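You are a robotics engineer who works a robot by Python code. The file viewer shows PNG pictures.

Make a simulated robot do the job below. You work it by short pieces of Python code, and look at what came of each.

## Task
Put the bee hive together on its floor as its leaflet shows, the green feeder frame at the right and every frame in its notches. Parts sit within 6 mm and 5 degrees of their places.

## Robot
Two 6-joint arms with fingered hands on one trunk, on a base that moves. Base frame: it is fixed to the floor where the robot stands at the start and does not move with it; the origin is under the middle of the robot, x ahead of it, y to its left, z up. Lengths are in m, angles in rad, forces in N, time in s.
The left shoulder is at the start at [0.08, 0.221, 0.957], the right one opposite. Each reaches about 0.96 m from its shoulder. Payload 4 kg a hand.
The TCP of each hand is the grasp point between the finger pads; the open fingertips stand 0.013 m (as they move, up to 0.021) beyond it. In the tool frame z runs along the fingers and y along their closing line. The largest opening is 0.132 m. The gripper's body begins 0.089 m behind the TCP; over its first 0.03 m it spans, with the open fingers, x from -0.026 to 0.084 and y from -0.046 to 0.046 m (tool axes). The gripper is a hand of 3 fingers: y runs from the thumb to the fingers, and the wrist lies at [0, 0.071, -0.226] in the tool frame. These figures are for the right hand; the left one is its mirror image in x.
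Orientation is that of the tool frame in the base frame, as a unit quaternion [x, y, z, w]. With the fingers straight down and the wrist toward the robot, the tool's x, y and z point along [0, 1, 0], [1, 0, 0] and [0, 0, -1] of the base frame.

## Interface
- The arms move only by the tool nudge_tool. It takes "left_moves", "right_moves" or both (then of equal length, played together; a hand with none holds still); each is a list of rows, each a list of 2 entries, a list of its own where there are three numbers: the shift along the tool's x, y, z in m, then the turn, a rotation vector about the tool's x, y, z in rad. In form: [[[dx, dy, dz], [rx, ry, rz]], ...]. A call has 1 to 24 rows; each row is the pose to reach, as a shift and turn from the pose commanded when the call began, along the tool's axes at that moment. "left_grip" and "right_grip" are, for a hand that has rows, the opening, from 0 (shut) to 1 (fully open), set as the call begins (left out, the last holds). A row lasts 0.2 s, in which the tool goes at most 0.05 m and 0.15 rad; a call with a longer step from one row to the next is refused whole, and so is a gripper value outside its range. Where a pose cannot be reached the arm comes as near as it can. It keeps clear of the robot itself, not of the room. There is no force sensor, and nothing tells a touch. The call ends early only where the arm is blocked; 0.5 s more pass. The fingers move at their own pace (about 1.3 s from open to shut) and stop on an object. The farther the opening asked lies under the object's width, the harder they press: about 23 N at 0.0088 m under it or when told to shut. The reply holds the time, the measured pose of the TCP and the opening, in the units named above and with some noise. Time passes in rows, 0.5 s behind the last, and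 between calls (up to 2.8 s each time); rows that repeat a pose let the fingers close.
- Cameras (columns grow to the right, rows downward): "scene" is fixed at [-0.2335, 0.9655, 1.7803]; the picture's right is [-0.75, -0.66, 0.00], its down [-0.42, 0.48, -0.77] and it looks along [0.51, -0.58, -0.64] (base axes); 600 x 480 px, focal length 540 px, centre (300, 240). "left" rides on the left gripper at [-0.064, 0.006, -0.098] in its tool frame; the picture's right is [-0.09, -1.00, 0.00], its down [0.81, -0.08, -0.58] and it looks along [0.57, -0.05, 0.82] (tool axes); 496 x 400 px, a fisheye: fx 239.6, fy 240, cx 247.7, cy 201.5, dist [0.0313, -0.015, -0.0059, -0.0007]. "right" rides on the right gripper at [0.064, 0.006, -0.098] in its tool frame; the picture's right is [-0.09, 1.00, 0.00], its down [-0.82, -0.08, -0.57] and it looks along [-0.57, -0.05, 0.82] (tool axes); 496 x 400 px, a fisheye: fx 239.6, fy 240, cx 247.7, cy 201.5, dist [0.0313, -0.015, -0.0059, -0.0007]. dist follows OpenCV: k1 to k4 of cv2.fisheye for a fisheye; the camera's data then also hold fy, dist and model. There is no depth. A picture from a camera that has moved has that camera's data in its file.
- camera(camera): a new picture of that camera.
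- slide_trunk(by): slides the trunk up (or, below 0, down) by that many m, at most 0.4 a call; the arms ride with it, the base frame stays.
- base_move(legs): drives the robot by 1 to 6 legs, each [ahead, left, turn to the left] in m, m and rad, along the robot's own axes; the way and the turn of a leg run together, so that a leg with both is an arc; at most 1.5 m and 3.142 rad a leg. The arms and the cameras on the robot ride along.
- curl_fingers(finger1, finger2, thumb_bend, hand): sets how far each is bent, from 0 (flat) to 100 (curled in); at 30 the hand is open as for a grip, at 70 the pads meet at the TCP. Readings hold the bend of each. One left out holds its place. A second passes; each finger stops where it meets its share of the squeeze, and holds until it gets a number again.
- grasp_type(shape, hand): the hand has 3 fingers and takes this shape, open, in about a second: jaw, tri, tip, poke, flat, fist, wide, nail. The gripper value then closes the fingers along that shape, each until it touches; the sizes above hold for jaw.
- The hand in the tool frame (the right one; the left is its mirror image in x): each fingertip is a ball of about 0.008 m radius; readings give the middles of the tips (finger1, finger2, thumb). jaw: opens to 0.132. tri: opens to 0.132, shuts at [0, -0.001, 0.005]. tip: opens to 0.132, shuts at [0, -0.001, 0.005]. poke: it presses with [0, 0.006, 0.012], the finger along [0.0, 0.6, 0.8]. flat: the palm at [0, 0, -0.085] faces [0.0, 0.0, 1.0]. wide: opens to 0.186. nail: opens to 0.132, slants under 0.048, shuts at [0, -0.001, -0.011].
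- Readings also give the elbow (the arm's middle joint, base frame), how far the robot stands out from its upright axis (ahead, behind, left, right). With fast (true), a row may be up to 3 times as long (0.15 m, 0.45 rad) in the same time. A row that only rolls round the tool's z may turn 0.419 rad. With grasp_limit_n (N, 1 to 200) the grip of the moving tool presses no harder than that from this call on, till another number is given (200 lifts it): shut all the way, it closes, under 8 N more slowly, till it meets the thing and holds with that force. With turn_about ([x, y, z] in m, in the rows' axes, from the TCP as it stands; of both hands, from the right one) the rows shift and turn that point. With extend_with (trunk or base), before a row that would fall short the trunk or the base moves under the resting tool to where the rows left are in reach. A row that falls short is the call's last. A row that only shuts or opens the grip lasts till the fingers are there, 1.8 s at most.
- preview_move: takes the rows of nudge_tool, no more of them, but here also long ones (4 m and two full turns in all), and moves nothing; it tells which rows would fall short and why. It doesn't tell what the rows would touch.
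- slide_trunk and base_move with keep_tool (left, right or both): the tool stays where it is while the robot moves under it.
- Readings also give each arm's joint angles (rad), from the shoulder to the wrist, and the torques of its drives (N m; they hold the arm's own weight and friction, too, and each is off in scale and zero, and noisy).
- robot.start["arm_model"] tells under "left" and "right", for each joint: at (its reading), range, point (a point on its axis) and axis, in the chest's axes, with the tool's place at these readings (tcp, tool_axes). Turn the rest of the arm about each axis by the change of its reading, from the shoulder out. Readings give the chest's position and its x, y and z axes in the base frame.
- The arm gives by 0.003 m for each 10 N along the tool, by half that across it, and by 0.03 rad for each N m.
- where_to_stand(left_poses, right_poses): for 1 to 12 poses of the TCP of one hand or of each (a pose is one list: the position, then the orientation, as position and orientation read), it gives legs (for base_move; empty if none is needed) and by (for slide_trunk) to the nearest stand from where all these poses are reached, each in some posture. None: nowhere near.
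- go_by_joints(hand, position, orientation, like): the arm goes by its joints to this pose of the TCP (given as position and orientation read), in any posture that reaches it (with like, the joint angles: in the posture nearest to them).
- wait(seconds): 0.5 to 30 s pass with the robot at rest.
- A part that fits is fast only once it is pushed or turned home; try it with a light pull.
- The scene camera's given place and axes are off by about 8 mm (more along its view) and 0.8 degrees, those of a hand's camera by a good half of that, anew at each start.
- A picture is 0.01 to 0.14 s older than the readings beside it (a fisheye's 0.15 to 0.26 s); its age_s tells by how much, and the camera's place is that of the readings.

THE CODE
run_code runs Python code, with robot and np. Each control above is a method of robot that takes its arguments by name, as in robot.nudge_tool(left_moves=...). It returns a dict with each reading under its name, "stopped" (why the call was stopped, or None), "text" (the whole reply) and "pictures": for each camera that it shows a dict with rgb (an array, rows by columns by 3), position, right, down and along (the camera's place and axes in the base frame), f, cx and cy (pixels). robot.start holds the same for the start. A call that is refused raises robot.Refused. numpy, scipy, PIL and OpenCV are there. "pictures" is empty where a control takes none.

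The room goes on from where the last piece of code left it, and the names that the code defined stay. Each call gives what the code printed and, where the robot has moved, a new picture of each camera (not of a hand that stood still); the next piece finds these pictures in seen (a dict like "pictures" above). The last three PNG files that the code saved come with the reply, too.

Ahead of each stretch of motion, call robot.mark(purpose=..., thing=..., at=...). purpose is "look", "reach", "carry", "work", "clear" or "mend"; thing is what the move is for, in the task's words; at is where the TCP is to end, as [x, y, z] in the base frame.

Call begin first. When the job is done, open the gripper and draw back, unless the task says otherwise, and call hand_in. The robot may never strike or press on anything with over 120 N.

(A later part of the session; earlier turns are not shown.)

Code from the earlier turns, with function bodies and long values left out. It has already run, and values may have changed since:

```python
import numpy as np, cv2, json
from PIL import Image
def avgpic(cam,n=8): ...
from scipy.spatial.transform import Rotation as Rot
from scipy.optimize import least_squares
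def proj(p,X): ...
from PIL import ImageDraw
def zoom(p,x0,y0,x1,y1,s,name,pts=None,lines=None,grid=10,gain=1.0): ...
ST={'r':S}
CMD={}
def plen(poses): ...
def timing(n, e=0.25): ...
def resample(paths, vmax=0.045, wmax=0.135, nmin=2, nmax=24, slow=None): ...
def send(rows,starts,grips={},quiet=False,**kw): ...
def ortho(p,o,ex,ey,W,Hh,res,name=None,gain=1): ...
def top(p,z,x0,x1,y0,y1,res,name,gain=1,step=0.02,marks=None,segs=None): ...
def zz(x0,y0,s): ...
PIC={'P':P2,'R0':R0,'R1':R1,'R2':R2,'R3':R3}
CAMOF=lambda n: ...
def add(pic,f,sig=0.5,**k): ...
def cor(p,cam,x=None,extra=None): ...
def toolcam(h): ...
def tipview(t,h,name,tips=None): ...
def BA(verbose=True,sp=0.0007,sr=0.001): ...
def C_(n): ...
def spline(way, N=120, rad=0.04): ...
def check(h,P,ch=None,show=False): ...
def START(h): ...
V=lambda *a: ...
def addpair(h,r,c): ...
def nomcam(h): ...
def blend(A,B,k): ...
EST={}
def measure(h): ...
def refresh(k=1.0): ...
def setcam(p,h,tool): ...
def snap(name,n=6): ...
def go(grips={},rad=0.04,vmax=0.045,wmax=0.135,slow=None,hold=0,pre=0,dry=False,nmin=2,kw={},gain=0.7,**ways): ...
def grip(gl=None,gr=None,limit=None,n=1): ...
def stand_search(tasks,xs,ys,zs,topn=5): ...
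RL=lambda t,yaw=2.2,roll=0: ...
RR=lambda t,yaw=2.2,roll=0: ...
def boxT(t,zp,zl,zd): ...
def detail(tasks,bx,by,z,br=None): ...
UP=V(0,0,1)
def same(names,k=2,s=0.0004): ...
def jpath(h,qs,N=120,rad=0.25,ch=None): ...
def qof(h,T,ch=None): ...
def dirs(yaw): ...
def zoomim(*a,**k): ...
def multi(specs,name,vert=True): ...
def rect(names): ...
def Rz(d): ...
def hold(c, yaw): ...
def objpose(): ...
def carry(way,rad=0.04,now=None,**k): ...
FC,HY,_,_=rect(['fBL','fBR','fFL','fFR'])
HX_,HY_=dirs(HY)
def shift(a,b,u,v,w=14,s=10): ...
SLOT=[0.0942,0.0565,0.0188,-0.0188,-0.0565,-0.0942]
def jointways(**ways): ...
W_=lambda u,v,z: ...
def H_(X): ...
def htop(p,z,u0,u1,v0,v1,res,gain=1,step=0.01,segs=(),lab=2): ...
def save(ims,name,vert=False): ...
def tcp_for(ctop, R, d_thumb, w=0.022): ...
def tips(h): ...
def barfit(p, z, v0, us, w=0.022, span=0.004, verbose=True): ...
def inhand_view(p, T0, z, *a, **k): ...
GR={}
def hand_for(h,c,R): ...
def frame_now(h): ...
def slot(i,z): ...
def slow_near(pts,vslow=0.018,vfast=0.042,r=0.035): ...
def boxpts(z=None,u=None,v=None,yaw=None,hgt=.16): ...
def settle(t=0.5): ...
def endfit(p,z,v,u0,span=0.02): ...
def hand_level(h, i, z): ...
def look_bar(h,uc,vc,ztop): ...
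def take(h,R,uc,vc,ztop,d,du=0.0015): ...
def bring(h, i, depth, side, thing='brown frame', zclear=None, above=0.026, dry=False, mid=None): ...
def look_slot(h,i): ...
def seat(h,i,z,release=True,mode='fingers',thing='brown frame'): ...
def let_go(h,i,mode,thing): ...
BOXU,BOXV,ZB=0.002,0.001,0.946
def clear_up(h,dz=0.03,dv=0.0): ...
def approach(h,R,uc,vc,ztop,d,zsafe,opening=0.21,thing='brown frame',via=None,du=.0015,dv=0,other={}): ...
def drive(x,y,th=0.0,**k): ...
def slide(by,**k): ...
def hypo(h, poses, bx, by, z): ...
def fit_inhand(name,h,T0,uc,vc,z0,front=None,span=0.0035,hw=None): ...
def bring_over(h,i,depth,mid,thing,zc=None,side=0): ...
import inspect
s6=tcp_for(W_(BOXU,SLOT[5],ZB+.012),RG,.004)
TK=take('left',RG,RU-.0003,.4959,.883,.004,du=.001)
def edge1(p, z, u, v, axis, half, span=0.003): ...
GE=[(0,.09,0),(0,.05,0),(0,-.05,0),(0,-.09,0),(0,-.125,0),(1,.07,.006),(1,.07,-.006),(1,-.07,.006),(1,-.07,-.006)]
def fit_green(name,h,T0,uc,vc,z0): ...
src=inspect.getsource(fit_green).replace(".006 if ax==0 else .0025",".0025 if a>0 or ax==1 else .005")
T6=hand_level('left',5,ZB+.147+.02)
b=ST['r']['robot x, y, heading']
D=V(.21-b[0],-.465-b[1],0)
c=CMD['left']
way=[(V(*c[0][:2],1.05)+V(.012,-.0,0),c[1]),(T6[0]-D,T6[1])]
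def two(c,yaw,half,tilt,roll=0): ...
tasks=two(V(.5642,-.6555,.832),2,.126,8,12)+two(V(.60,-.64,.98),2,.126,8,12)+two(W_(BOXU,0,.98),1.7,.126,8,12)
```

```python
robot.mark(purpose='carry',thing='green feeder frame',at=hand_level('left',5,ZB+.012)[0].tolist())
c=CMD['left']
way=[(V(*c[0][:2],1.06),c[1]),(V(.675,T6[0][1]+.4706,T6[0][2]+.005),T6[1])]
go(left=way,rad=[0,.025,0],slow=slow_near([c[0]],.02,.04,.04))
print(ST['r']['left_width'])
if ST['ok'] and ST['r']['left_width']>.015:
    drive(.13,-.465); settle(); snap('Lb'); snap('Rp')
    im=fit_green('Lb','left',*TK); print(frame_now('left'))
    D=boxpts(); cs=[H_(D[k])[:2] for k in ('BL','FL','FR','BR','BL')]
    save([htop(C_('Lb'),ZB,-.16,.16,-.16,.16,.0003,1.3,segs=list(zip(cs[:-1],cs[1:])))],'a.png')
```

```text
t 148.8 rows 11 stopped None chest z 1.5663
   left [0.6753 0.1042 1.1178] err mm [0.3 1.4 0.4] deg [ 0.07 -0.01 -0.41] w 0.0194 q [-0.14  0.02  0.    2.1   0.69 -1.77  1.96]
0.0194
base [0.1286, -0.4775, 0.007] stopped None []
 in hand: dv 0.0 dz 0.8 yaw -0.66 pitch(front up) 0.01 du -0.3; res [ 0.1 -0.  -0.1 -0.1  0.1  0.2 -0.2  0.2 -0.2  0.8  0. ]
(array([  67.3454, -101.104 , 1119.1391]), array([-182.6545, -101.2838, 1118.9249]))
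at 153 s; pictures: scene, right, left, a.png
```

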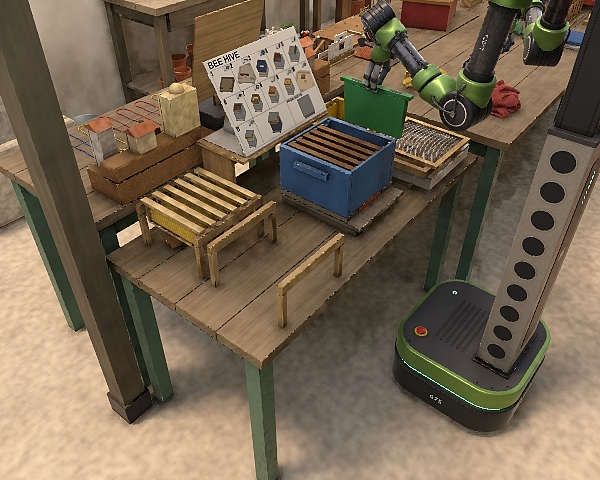

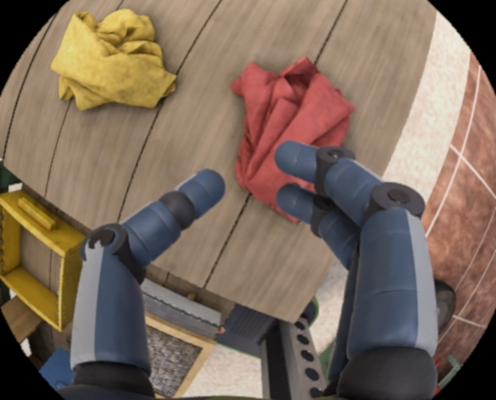

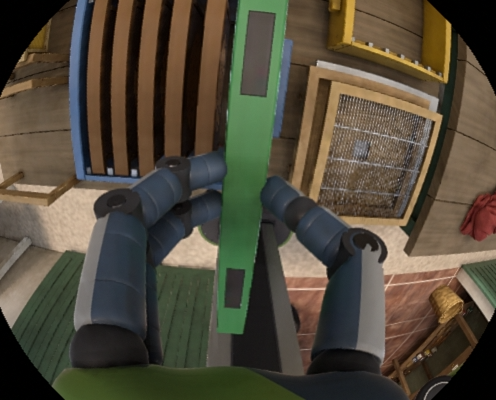

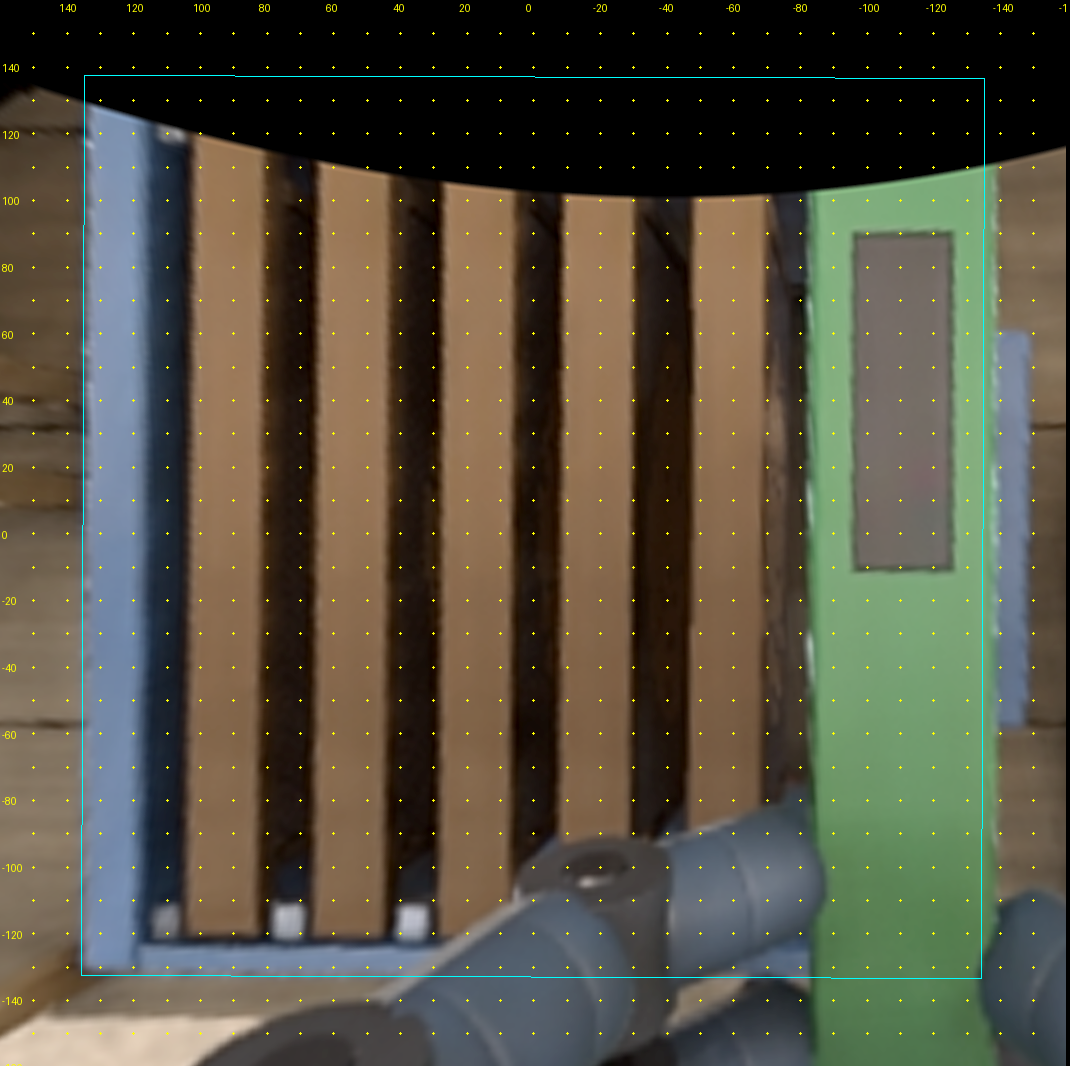

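```python
BOXU,BOXV,BOXYAW=.003,-.001,-.35
T6=hand_level('left',5,ZB+.147+.016)
go(left=[T6],vmax=.02); settle(); snap('Lc'); im=fit_green('Lc','left',*TK); print(frame_now('left'),(BOXV+SLOT[5])*1000)
PS=cor(avgpic('scene',6),'scene')
def fmodel(h,depth,hl=.11,hw=.013):
    p,R=EST[h]; c=p+R@GR[h][0]; Rf=R@GR[h][1]; X=Rf[:,0]; Y=np.cross(UP,X); Y/=np.linalg.norm(Y); Z=np.cross(X,Y)
    P=lambda a,b,d:c+X*a+Y*b-Z*d
    return [(P(-.125,.011,0),P(.125,.011,0)),(P(-.125,-.011,0),P(.125,-.011,0)),(P(-hl,hw,depth),P(hl,hw,depth)),(P(-hl,hw,depth),P(-hl,hw,.012)),(P(hl,hw,depth),P(hl,hw,.012)),(P(-hl,-hw,depth),P(-hl,-hw,.012))]
zoom(PS,300,50,420,170,8,'a.png',lines=fmodel('left',.147))
D=boxpts(); cs=[H_(D[k])[:2] for k in ('BL','FL','FR','BR','BL')]
save([htop(C_('Lc'),ZB,-.16,.16,-.16,.16,.0003,1.3,segs=list(zip(cs[:-1],cs[1:])))],'b.png')
```

```text
t 154.5 rows 4 stopped None chest z 1.5684
   left [ 0.6636 -0.3662  1.1076] err mm [-0.7  2.1 -0.6] deg [ 0.02  0.13 -0.  ] w 0.0195 q [-0.1   0.16  0.    1.9   0.7  -1.75  1.88]
 in hand: dv -0.0 dz 0.7 yaw -0.68 pitch(front up) 0.06 du -0.3; res [ 0.2 -0.1 -0.2  0.2 -0.1  0.2 -0.2  0.  -0.   0.7  0. ]
(array([ 127.427 ,  -94.1192, 1107.96  ]), array([-122.5653,  -92.2009, 1108.3988])) -95.2
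at 155 s; pictures: scene, left, a.png, b.png
```

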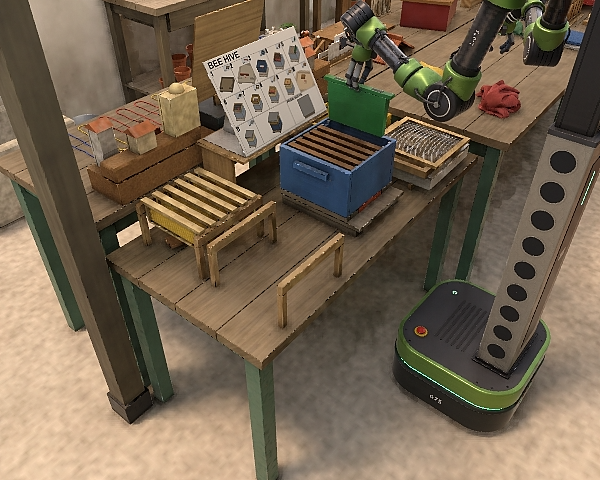

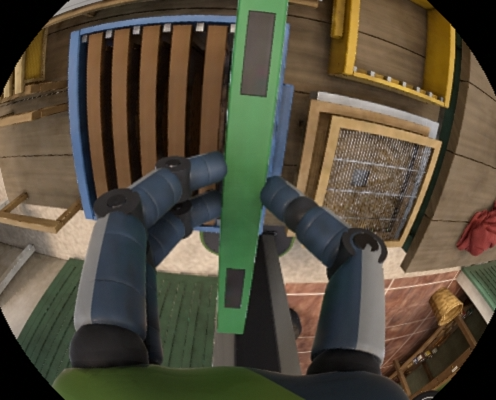

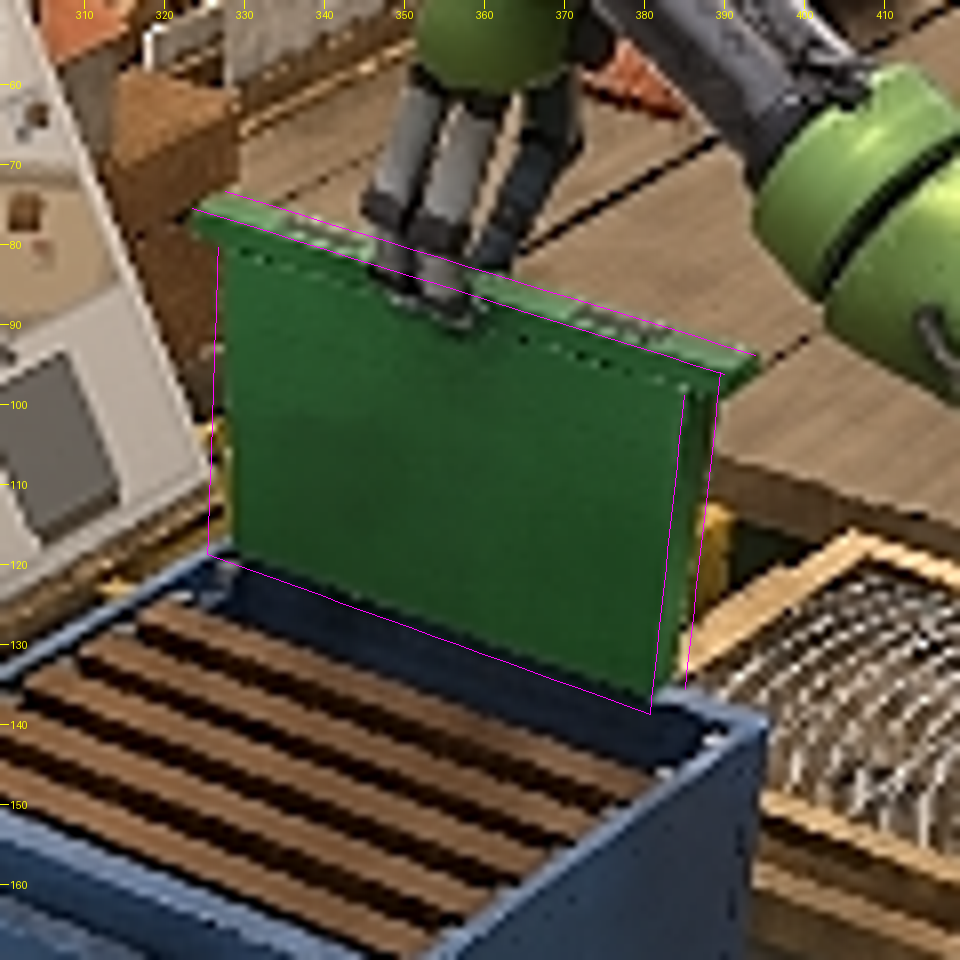

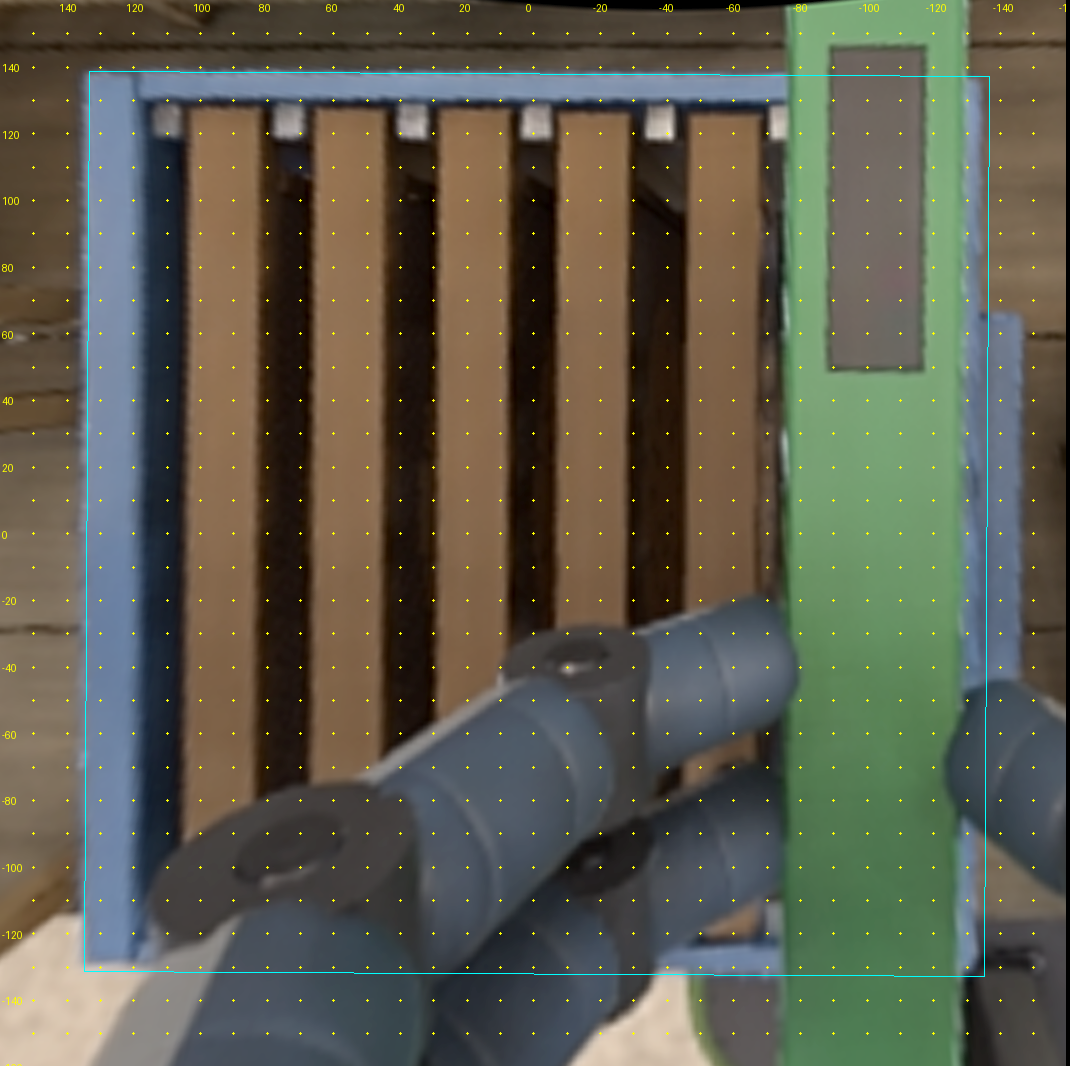

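```python
BOXU,BOXV,BOXYAW=.0035,.0005,-.2
def look_green():
    n='Lc'; snap(n); im=fit_green(n,'left',*TK); print(' frame',frame_now('left'),' slot v',(BOXV+SLOT[5])*1000); print(tips('left')*1000)
    q=C_(n); v=BOXV+SLOT[5]; D=boxpts(); ms=[]
    for k in ('kf%d'%j for j in range(7)):
        x=H_(D[k]); ms+=[((x[0]-.005,x[1]+s),(x[0]+.005,x[1]+s)) for s in(.0045,-.0045)]
    cs=[H_(D[k])[:2] for k in ('BL','FL','FR','BR')]
    save([htop(q,ZB-.0052,-.14,-.09,v-.06,v+.11,.000125,1.4,step=.005,segs=ms),htop(q,ZB,-.15,.1,-.15,.15,.0003,1.3,segs=list(zip(cs[:-1],cs[1:])))],'a.png',True)
T2=hand_level('left',5,ZB+.028); T1=(hand_level('left',5,ZB+.145)[0]+HY_*.0035,T2[1]); c=CMD['left']
go(left=[T1,(T2[0]+UP*.07+HY_*.003,T2[1]),T2],rad=[0,.008,.03,0],slow=slow_near([c[0],T1[0],T2[0]],.012,.028,.03))
settle(); look_green()
```

```text
t 157.2 rows 9 stopped None chest z 1.5684
   left [ 0.6649 -0.3671  0.9731] err mm [ 0.2 -0.4 -0.2] deg [ 0.01  0.01 -0.2 ] w 0.0195 q [-0.1   0.1   0.    1.58  0.7  -1.46  1.64]
 in hand: dv -0.1 dz 0.6 yaw -0.64 pitch(front up) 0.11 du -0.2; res [ 0.3 -0.2 -0.2  0.6 -0.3  0.3 -0.3  0.  -0.   0.6  0. ]
 frame (array([128.7061, -94.8163, 973.3953]), array([-121.288 ,  -93.2245,  974.0399]))  slot v -93.7
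[[  18.3354  -78.9829  968.9843]
 [  -6.0664  -78.6844  967.2078]
 [   5.4252 -112.3495  970.4534]]
at 158 s; pictures: scene, left, a.png
```

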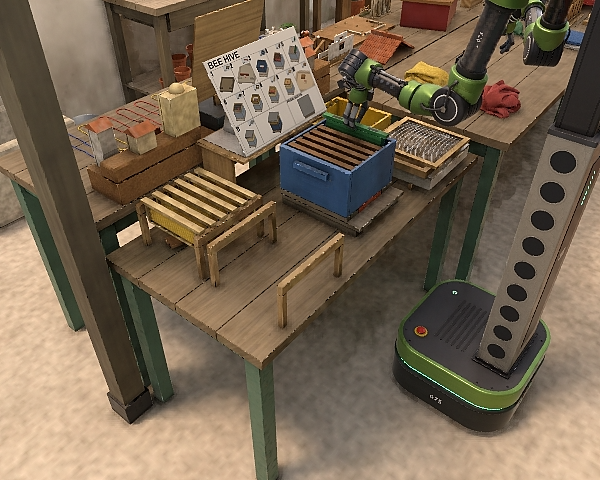

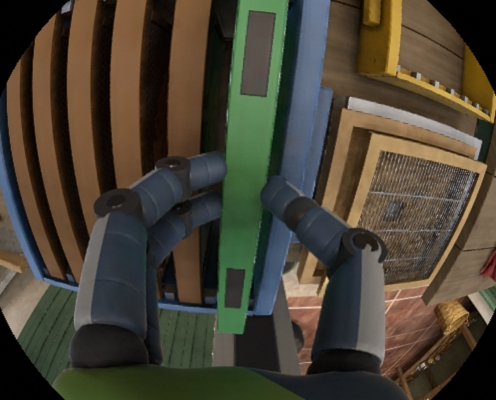

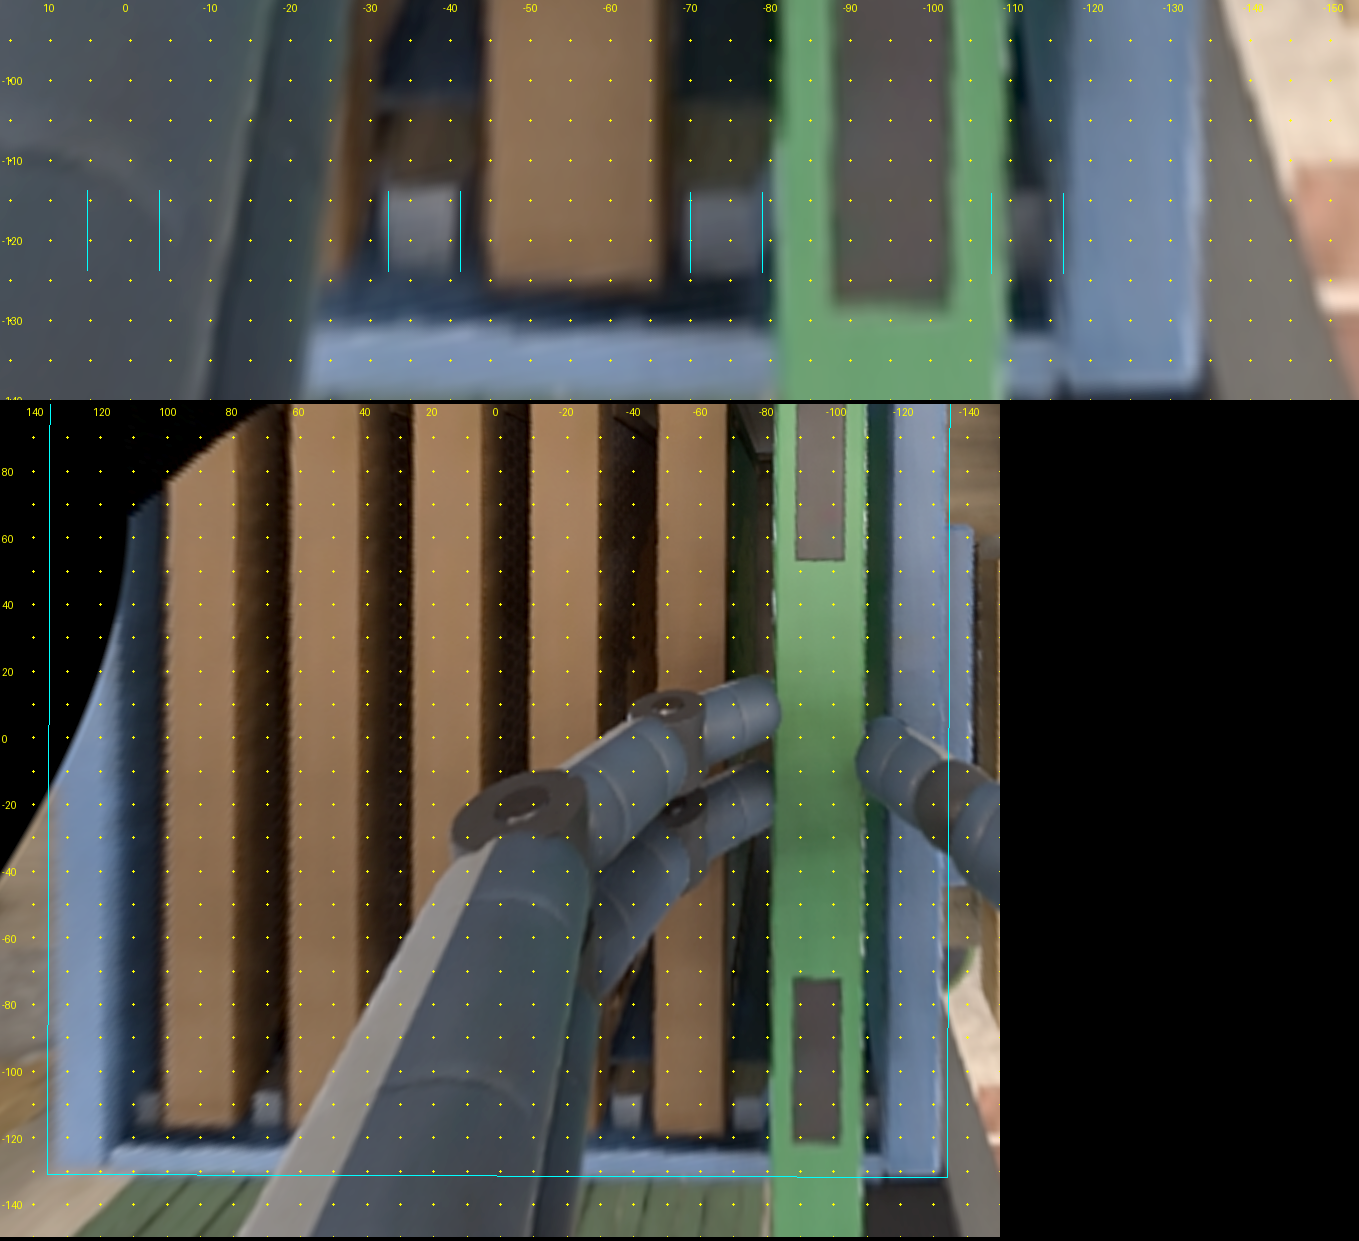

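```python
BOXU,BOXV,BOXYAW=.003,.0002,-.35
seat('left',5,ZB+0.012,mode=0.2,thing='green feeder frame')
```

```text
t 158.7 rows 4 stopped None chest z 1.5684
   left [ 0.6653 -0.367   0.9584] err mm [ 1.1 -0.1  1. ] deg [-0.06 -0.07 -0.05] w 0.0195 q [-0.1   0.1   0.    1.54  0.7  -1.42  1.61]
 frame (array([129.0913, -94.9757, 958.7707]), array([-120.9023,  -93.2177,  959.1509])) slot v -94.0 [-3.25, 18.2, -0.32, 8.74, 1.06, -0.08, -0.33] [66.0, 66.0, 64.0]
t 159.7 left [ 0.6657 -0.3671  0.958 ] w 0.025 [[-0.012, 0.0176, 0.0056], [0.012, 0.0192, 0.0042], [-0.0005, -0.0203, 0.003]] [-3.39, 17.74, -0.25, 8.01, 0.99, -0.19, -0.4]
[[-0.012, 0.0176, 0.0056], [0.012, 0.0192, 0.0042], [-0.0005, -0.0203, 0.003]]
at 160 s; pictures: scene, left, a.png
```

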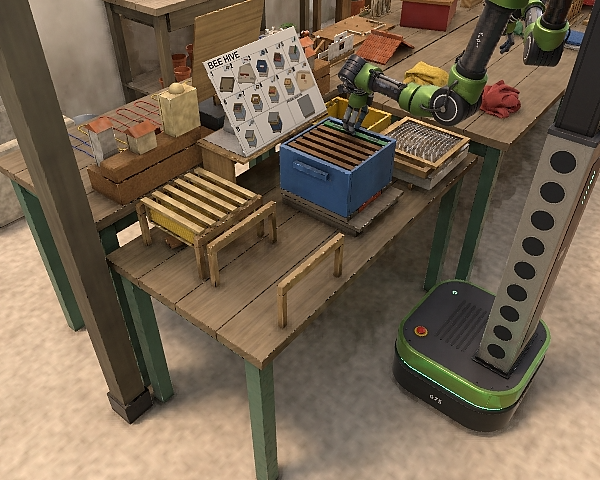

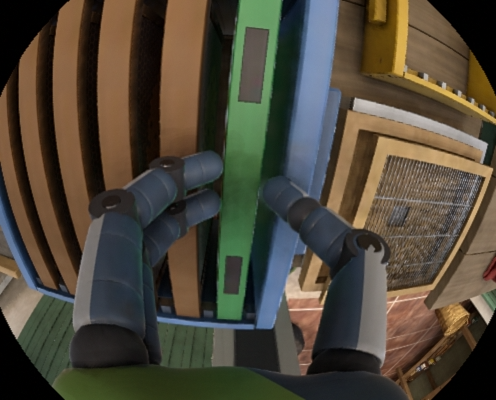

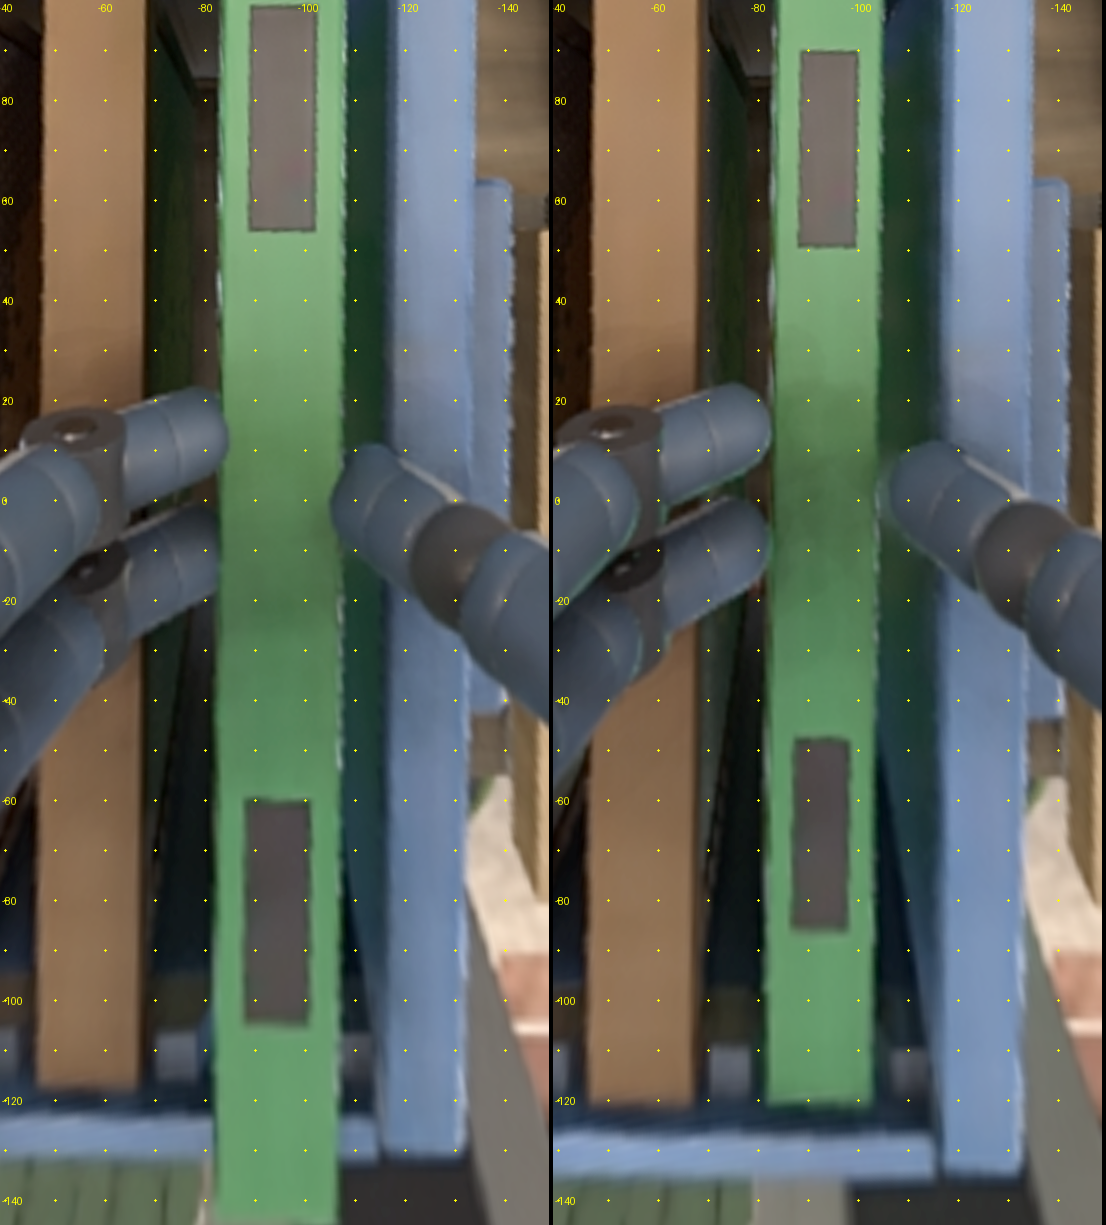

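```python
EXC=V(.5642,-.6555,.831); EXY=2.0
def sq(c,yaw,hs,z=None):
    R=Rz(yaw); cs=[H_(c+R@V(a*hs,b*hs,0))[:2] for a,b in [(1,1),(-1,1),(-1,-1),(1,-1),(1,1)]]; return list(zip(cs[:-1],cs[1:]))
save([htop(C_('Lb'),.831,-.27,.10,-.55,-.18,.0005,1.2,segs=sq(EXC,EXY,.136)+sq(EXC,EXY,.116)),htop(C_('Lf'),.831,-.27,.10,-.55,-.18,.0005,1.2,segs=sq(EXC,EXY,.136)+sq(EXC,EXY,.116))],'a.png')
for tilt in (10,14):
    tasks=two(V(.5642,-.6555,.832),2,.126,tilt,6)+two(V(.60,-.64,.98),2,.126,tilt,6)+two(W_(BOXU,0,.985),1.7,.126,tilt,6)
    detail(tasks,.134,-.48,1.568)
print(ST['r']['chest position'],ST['r']['right_joint angles'])
```

```text
left [ 0.5598 -0.5296  0.832 ] (array([-0.52,  0.01,  0.  ,  1.22,  0.85, -0.82,  1.58]), np.float64(1.17), array([ 0.25, -0.28,  1.19]))
   right [ 0.5686 -0.7814  0.832 ] (array([ 0.5 ,  0.05,  0.  ,  1.18, -2.39,  1.59, -2.31]), np.float64(0.42), array([ 0.26, -0.73,  1.2 ]))
   left [ 0.5956 -0.5141  0.98  ] (array([-0.44, -0.01,  0.  ,  1.69,  0.68, -1.2 ,  1.88]), np.float64(0.81), array([ 0.24, -0.27,  1.19]))
   right [ 0.6044 -0.7659  0.98  ] (array([ 0.42,  0.03,  0.  ,  1.65, -2.32,  1.85, -1.93]), np.float64(0.15), array([ 0.26, -0.72,  1.19]))
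   left [ 0.6559 -0.1476  0.985 ] (array([ 0.47,  0.19,  0.  ,  1.46,  0.82, -1.83,  1.2 ]), np.float64(0.18), array([ 0.31, -0.21,  1.21]))
   right [ 0.6634 -0.3995  0.985 ] (array([-0.46,  0.23,  0.  ,  1.42, -2.44,  1.2 , -1.33]), np.float64(0.43), array([ 0.32, -0.65,  1.21]))
   left [ 0.5598 -0.5296  0.832 ] (array([-0.54, -0.02,  0.  ,  1.24,  0.85, -0.75,  1.54]), np.float64(1.14), array([ 0.24, -0.28,  1.19]))
   right [ 0.5686 -0.7814  0.832 ] (array([ 0.52,  0.02,  0.  ,  1.21, -2.36,  1.56, -2.37]), np.float64(0.44), array([ 0.25, -0.72,  1.19]))
   left [ 0.5956 -0.5141  0.98  ] (array([-0.46, -0.04,  0.  ,  1.72,  0.66, -1.14,  1.84]), np.float64(0.85), array([ 0.23, -0.27,  1.19]))
   right [ 0.6044 -0.7659  0.98  ] (array([ 0.43, -0.01,  0.  ,  1.68, -2.31,  1.82, -1.99]), np.float64(0.19), array([ 0.24, -0.72,  1.19]))
   left [ 0.6559 -0.1476  0.985 ] (array([ 0.48,  0.15,  0.  ,  1.5 ,  0.83, -1.79,  1.15]), np.float64(0.21), array([ 0.3 , -0.22,  1.2 ]))
   right [ 0.6634 -0.3995  0.985 ] (array([-0.47,  0.19,  0.  ,  1.46, -2.45,  1.15, -1.36]), np.float64(0.41), array([ 0.31, -0.65,  1.21]))
[0.1353, -0.479, 1.5684] [1.056, 0.145, 0.0, 1.702, -2.445, 1.503, -1.703]
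at 160 s; pictures: a.png
```

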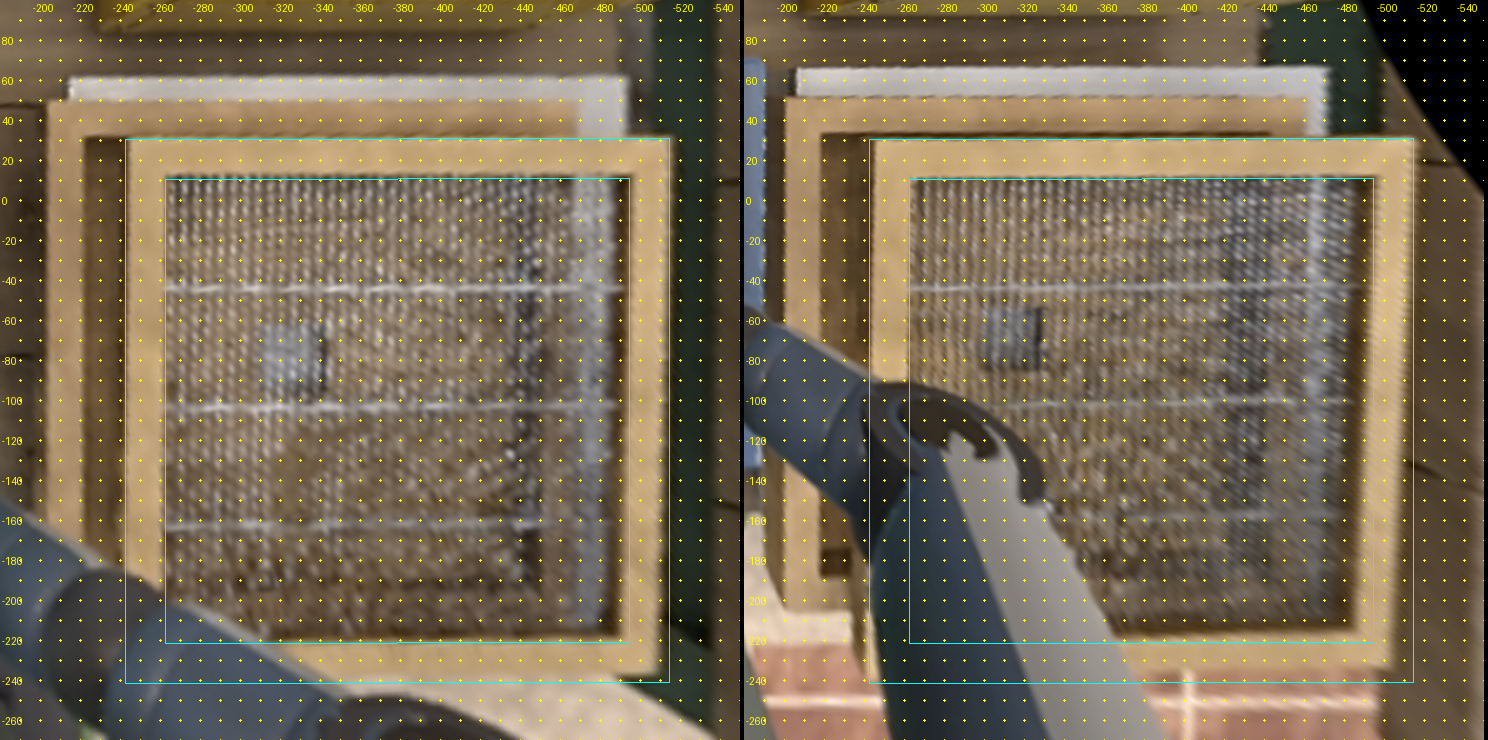

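```python
def posem(x): return V(*x[:3]),Rz(x[3])@Rot.from_euler('xy',[x[4],x[5]],degrees=True).as_matrix()
def ring(hs,z=0,hy=None,which='BLFR',m=.008):
    hy=hy or hs; S={'B':((hs,hy-m,z),(hs,-hy+m,z)),'F':((-hs,hy-m,z),(-hs,-hy+m,z)),'L':((hs-m,hy,z),(-hs+m,hy,z)),'R':((hs-m,-hy,z),(-hs+m,-hy,z))}
    return [tuple(np.array(a) for a in S[k]) for k in which]
def handmask(p):
    # True where the hand's own fingers or body fill the picture
    im=cv2.GaussianBlur(p['rgb'],(0,0),1.5).astype(int); m=np.zeros(im.shape[:2],bool)
    return m
def edges(p,segs,T,span,n=14,mask=None):
    g=cv2.GaussianBlur(p['rgb'].astype(np.float32),(0,0),.5); out=[]; Hh,Ww=g.shape[:2]; d=np.arange(-span-1,span+1.01,.1)
    for k,(A,B) in enumerate(segs):
        for t in (np.arange(n)+.5)/n:
            a=A+(B-A)*t; ts=np.linspace(-.5,.5,7)/n; X=T[0]+(A+(B-A)*(t+ts)[:,None])@T[1].T; uv=proj(p,X); c=uv[3]
            if not(6<c[0]<Ww-6 and 6<c[1]<Hh-6) or (p.get('model')=='fisheye' and np.hypot(c[0]-248,c[1]-200)>268): continue
            if mask is not None and mask[int(c[1]),int(c[0])]: continue
            tg=uv[-1]-uv[0]; tg/=np.linalg.norm(tg); nn=np.array([-tg[1],tg[0]])
            Q=(uv[:,None,:]+d[None,:,None]*nn).astype(np.float32); pr=cv2.remap(g,Q[...,0],Q[...,1],cv2.INTER_CUBIC).mean(0)
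            gr=np.linalg.norm(cv2.GaussianBlur(np.gradient(pr,axis=0),(1,0),sigmaX=0,sigmaY=3),axis=1)*10; i=10+gr[10:-10].argmax()
            if gr[i]>6 and 10<i<len(d)-11: out.append((k,a,c+nn*d[i],nn,gr[i]))
    return out
def efit(views,x0,sig,spans=(4,2,1.5),show=None,n=14):
    # views: (picture, segments[, mask]); x = centre, yaw, roll about x, pitch about y
    x=np.array(x0,float); x0=x.copy(); sig=np.array(sig,float)
    for sp in spans:
        E=[edges(v[0],v[1],posem(x),sp if v[0].get('model')=='fisheye' else min(sp,2),n,v[2] if len(v)>2 else None) for v in views]
        def res(x,det=False):
            c,R=posem(x); out=[]
            for v,e in zip(views,E):
                out.append(((proj(v[0],c+np.array([k[1] for k in e])@R.T)-np.array([k[2] for k in e]))*np.array([k[3] for k in e])).sum(1)/.35 if e else np.zeros(0))
            return out if det else np.r_[np.concatenate(out),(x-x0)/sig*3]
        x=least_squares(res,x,loss='cauchy',x_scale=[.001]*3+[.3]*3).x
    rs=res(x,True)
    for v,e,r_ in zip(views,E,rs):
        ks=np.array([k[0] for k in e]); print('   px res by edge',[(int(k),int((ks==k).sum()),round(float(np.median(r_[ks==k])*.35),2)) for k in sorted(set(ks))])
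    print(' pose',x[:3].round(4),'hive',(H_(x[:3])*1000).round(1),'yaw-HY %.2f roll %.2f pitch %.2f'%(x[3]-HY,x[4],x[5]))
    if show:
        c,R=posem(x); ims=[]
        for v,e in zip(views,E):
            L=[(c+R@A,c+R@B) for A,B in v[1]]; uv=proj(v[0],np.array([np.linspace(A,B,8) for A,B in L]).reshape(-1,3)); Hh,Ww=v[0]['rgb'].shape[:2]
            a=np.maximum(uv.min(0)-12,0).astype(int); b=np.minimum(uv.max(0)+12,[Ww,Hh]).astype(int); s=min(8,show/(b-a).max())
            im=Image.fromarray(zoomim(v[0],a[0],a[1],b[0],b[1],s,'',lines=L,grid=20)); D=ImageDraw.Draw(im)
            for k in e: u,w=(k[2]-a+.5)*s; D.ellipse([u-1.5,w-1.5,u+1.5,w+1.5],fill='cyan')
            ims.append(np.array(im))
        save(ims,'a.png')
    return x
PS=cor(avgpic('scene',8),'scene')
EXS=ring(.135,which='LBR')+ring(.115,which='RF')+ring(.135,which='F')
x=efit([(C_('Lb'),EXS),(C_('Lf'),EXS),(C_('Lc'),EXS)],[*EXC,EXY,1,-1],[.02,.02,.02,5,5,5],show=620)
```

```text
px res by edge [(0, 12, 0.16), (1, 14, 0.02), (2, 14, 0.3), (3, 14, 0.61), (4, 12, -0.76), (5, 9, 0.08)]
   px res by edge [(0, 9, -0.05), (1, 14, 0.22), (2, 14, -0.19), (3, 14, 0.02), (4, 8, -0.12), (5, 7, 0.41)]
   px res by edge [(0, 12, -0.48), (1, 14, -0.01), (2, 14, -0.39), (3, 14, -0.23), (4, 8, -0.23), (5, 8, -0.47)]
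 pose [ 0.5652 -0.654   0.8314] hive [-104.1 -377.   831.4] yaw-HY -0.10 roll 0.65 pitch -0.98
at 160 s; pictures: a.png
```

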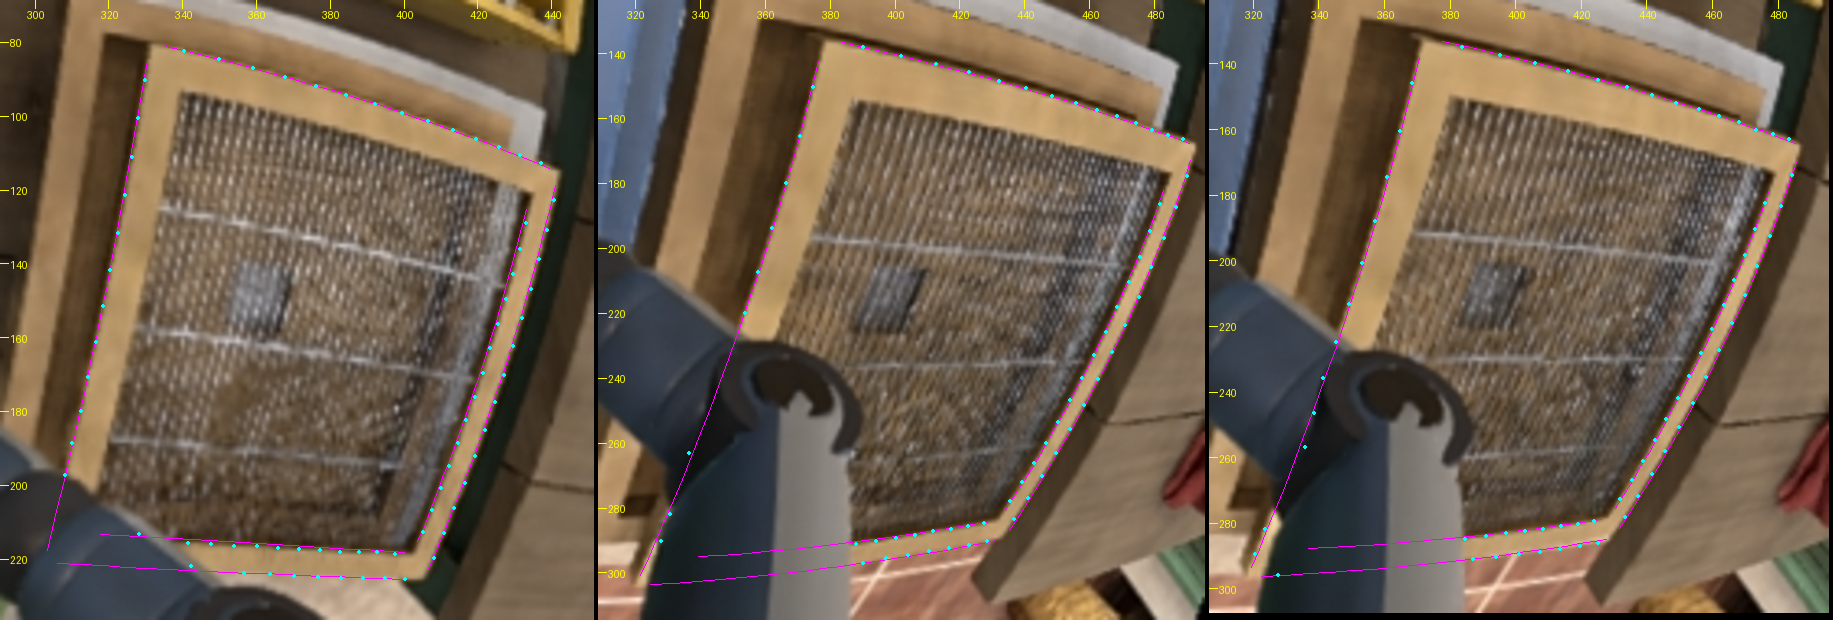

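```python
EX=x.copy(); cE,RE=posem(EX)
def rimgrasp(c,R,yaw,half,tilt,roll,dth,w=.02):
    Rl,Rr=RL(tilt,yaw,roll),RR(tilt,yaw,roll)
    return {'left':(tcp_for(c+R@V(0,half,0),Rl,dth,w),Rl),'right':(tcp_for(c+R@V(0,-half,0),Rr,dth,w),Rr)}
G=rimgrasp(cE,RE,EX[3],.125,11,6,-.003); print(G['left'][0],G['right'][0])
cl=CMD['left']; gl,Rl=G['left']; gr,Rr=G['right']
wl=[(cl[0]+UP*.035,cl[1]),(V(.60,-.50,.99),blend(cl,G['left'],.6)[1]),(gl+UP*.075,Rl),(gl+UP*.028,Rl)]
wr=[(gr+V(0,-.05,.13),Rr),(gr+UP*.075,Rr),(gr+UP*.028,Rr)]
kw_=dict(left=wl,right=wr,rad=[0,.03,.05,.04,0],slow=slow_near([cl[0],gl+UP*.028,gr+UP*.028],.016,.045,.03),grips={'left':.25,'right':.25})
_=go(**kw_,dry=True)
```

```text
[ 0.5604 -0.5286  0.8379] [ 0.5684 -0.7794  0.835 ]
 check left min margin 0.54 at 1/13 lowest elbow [ 0.2271 -0.2668  1.1926]
 check right min margin 0.08 at 8/13 lowest elbow [ 0.2388 -0.7142  1.1923]
rows 13 every row is in reach
at 160 s; pictures: scene
```

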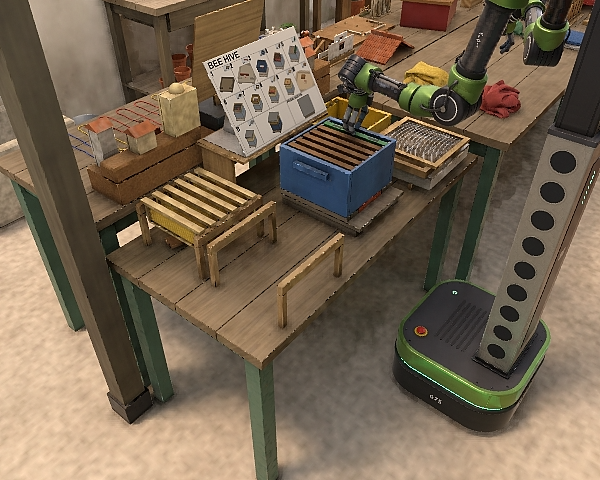

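```python
robot.mark(purpose='reach',thing='queen excluder',at=gl.tolist())
go(**kw_); settle(); snap('Lx',8); snap('Rx',8)
print(tips('left')*1000,tips('right')*1000)
save([cv2.resize(PIC[n]['rgb'],None,fx=2,fy=2,interpolation=cv2.INTER_CUBIC) for n in('Lx','Rx')],'b.png')
save([htop(C_('Lx'),.833,-.25,.03,-.33,-.19,.00025,1.2,segs=sq(cE,EX[3],.135)+sq(cE,EX[3],.115)),htop(C_('Rx'),.830,-.25,.03,-.57,-.43,.00025,1.2,segs=sq(cE,EX[3],.135)+sq(cE,EX[3],.115))],'a.png')
```

```text
t 162.9 rows 13 stopped None chest z 1.5677
   left [ 0.5615 -0.5304  0.8653] err mm [ 1.1 -1.8 -0.6] deg [-0.01 -0.34  0.29] w 0.0345 q [-0.55 -0.03  0.    1.38  0.76 -0.87  1.7 ]
   right [ 0.57   -0.7792  0.8638] err mm [1.6 0.2 0.7] deg [-0.03 -0.13 -0.02] w 0.0332 q [ 0.52 -0.    0.    1.35 -2.38  1.66 -2.25]
[[ -90.8289 -228.7172  860.3534]
 [-114.4255 -229.0076  855.4534]
 [-103.3239 -278.5982  864.9356]] [[ -88.844  -526.7929  858.3711]
 [-113.6187 -527.2281  854.268 ]
 [-103.281  -476.5858  862.2935]]
at 163 s; pictures: scene, right, left, b.png, a.png
```

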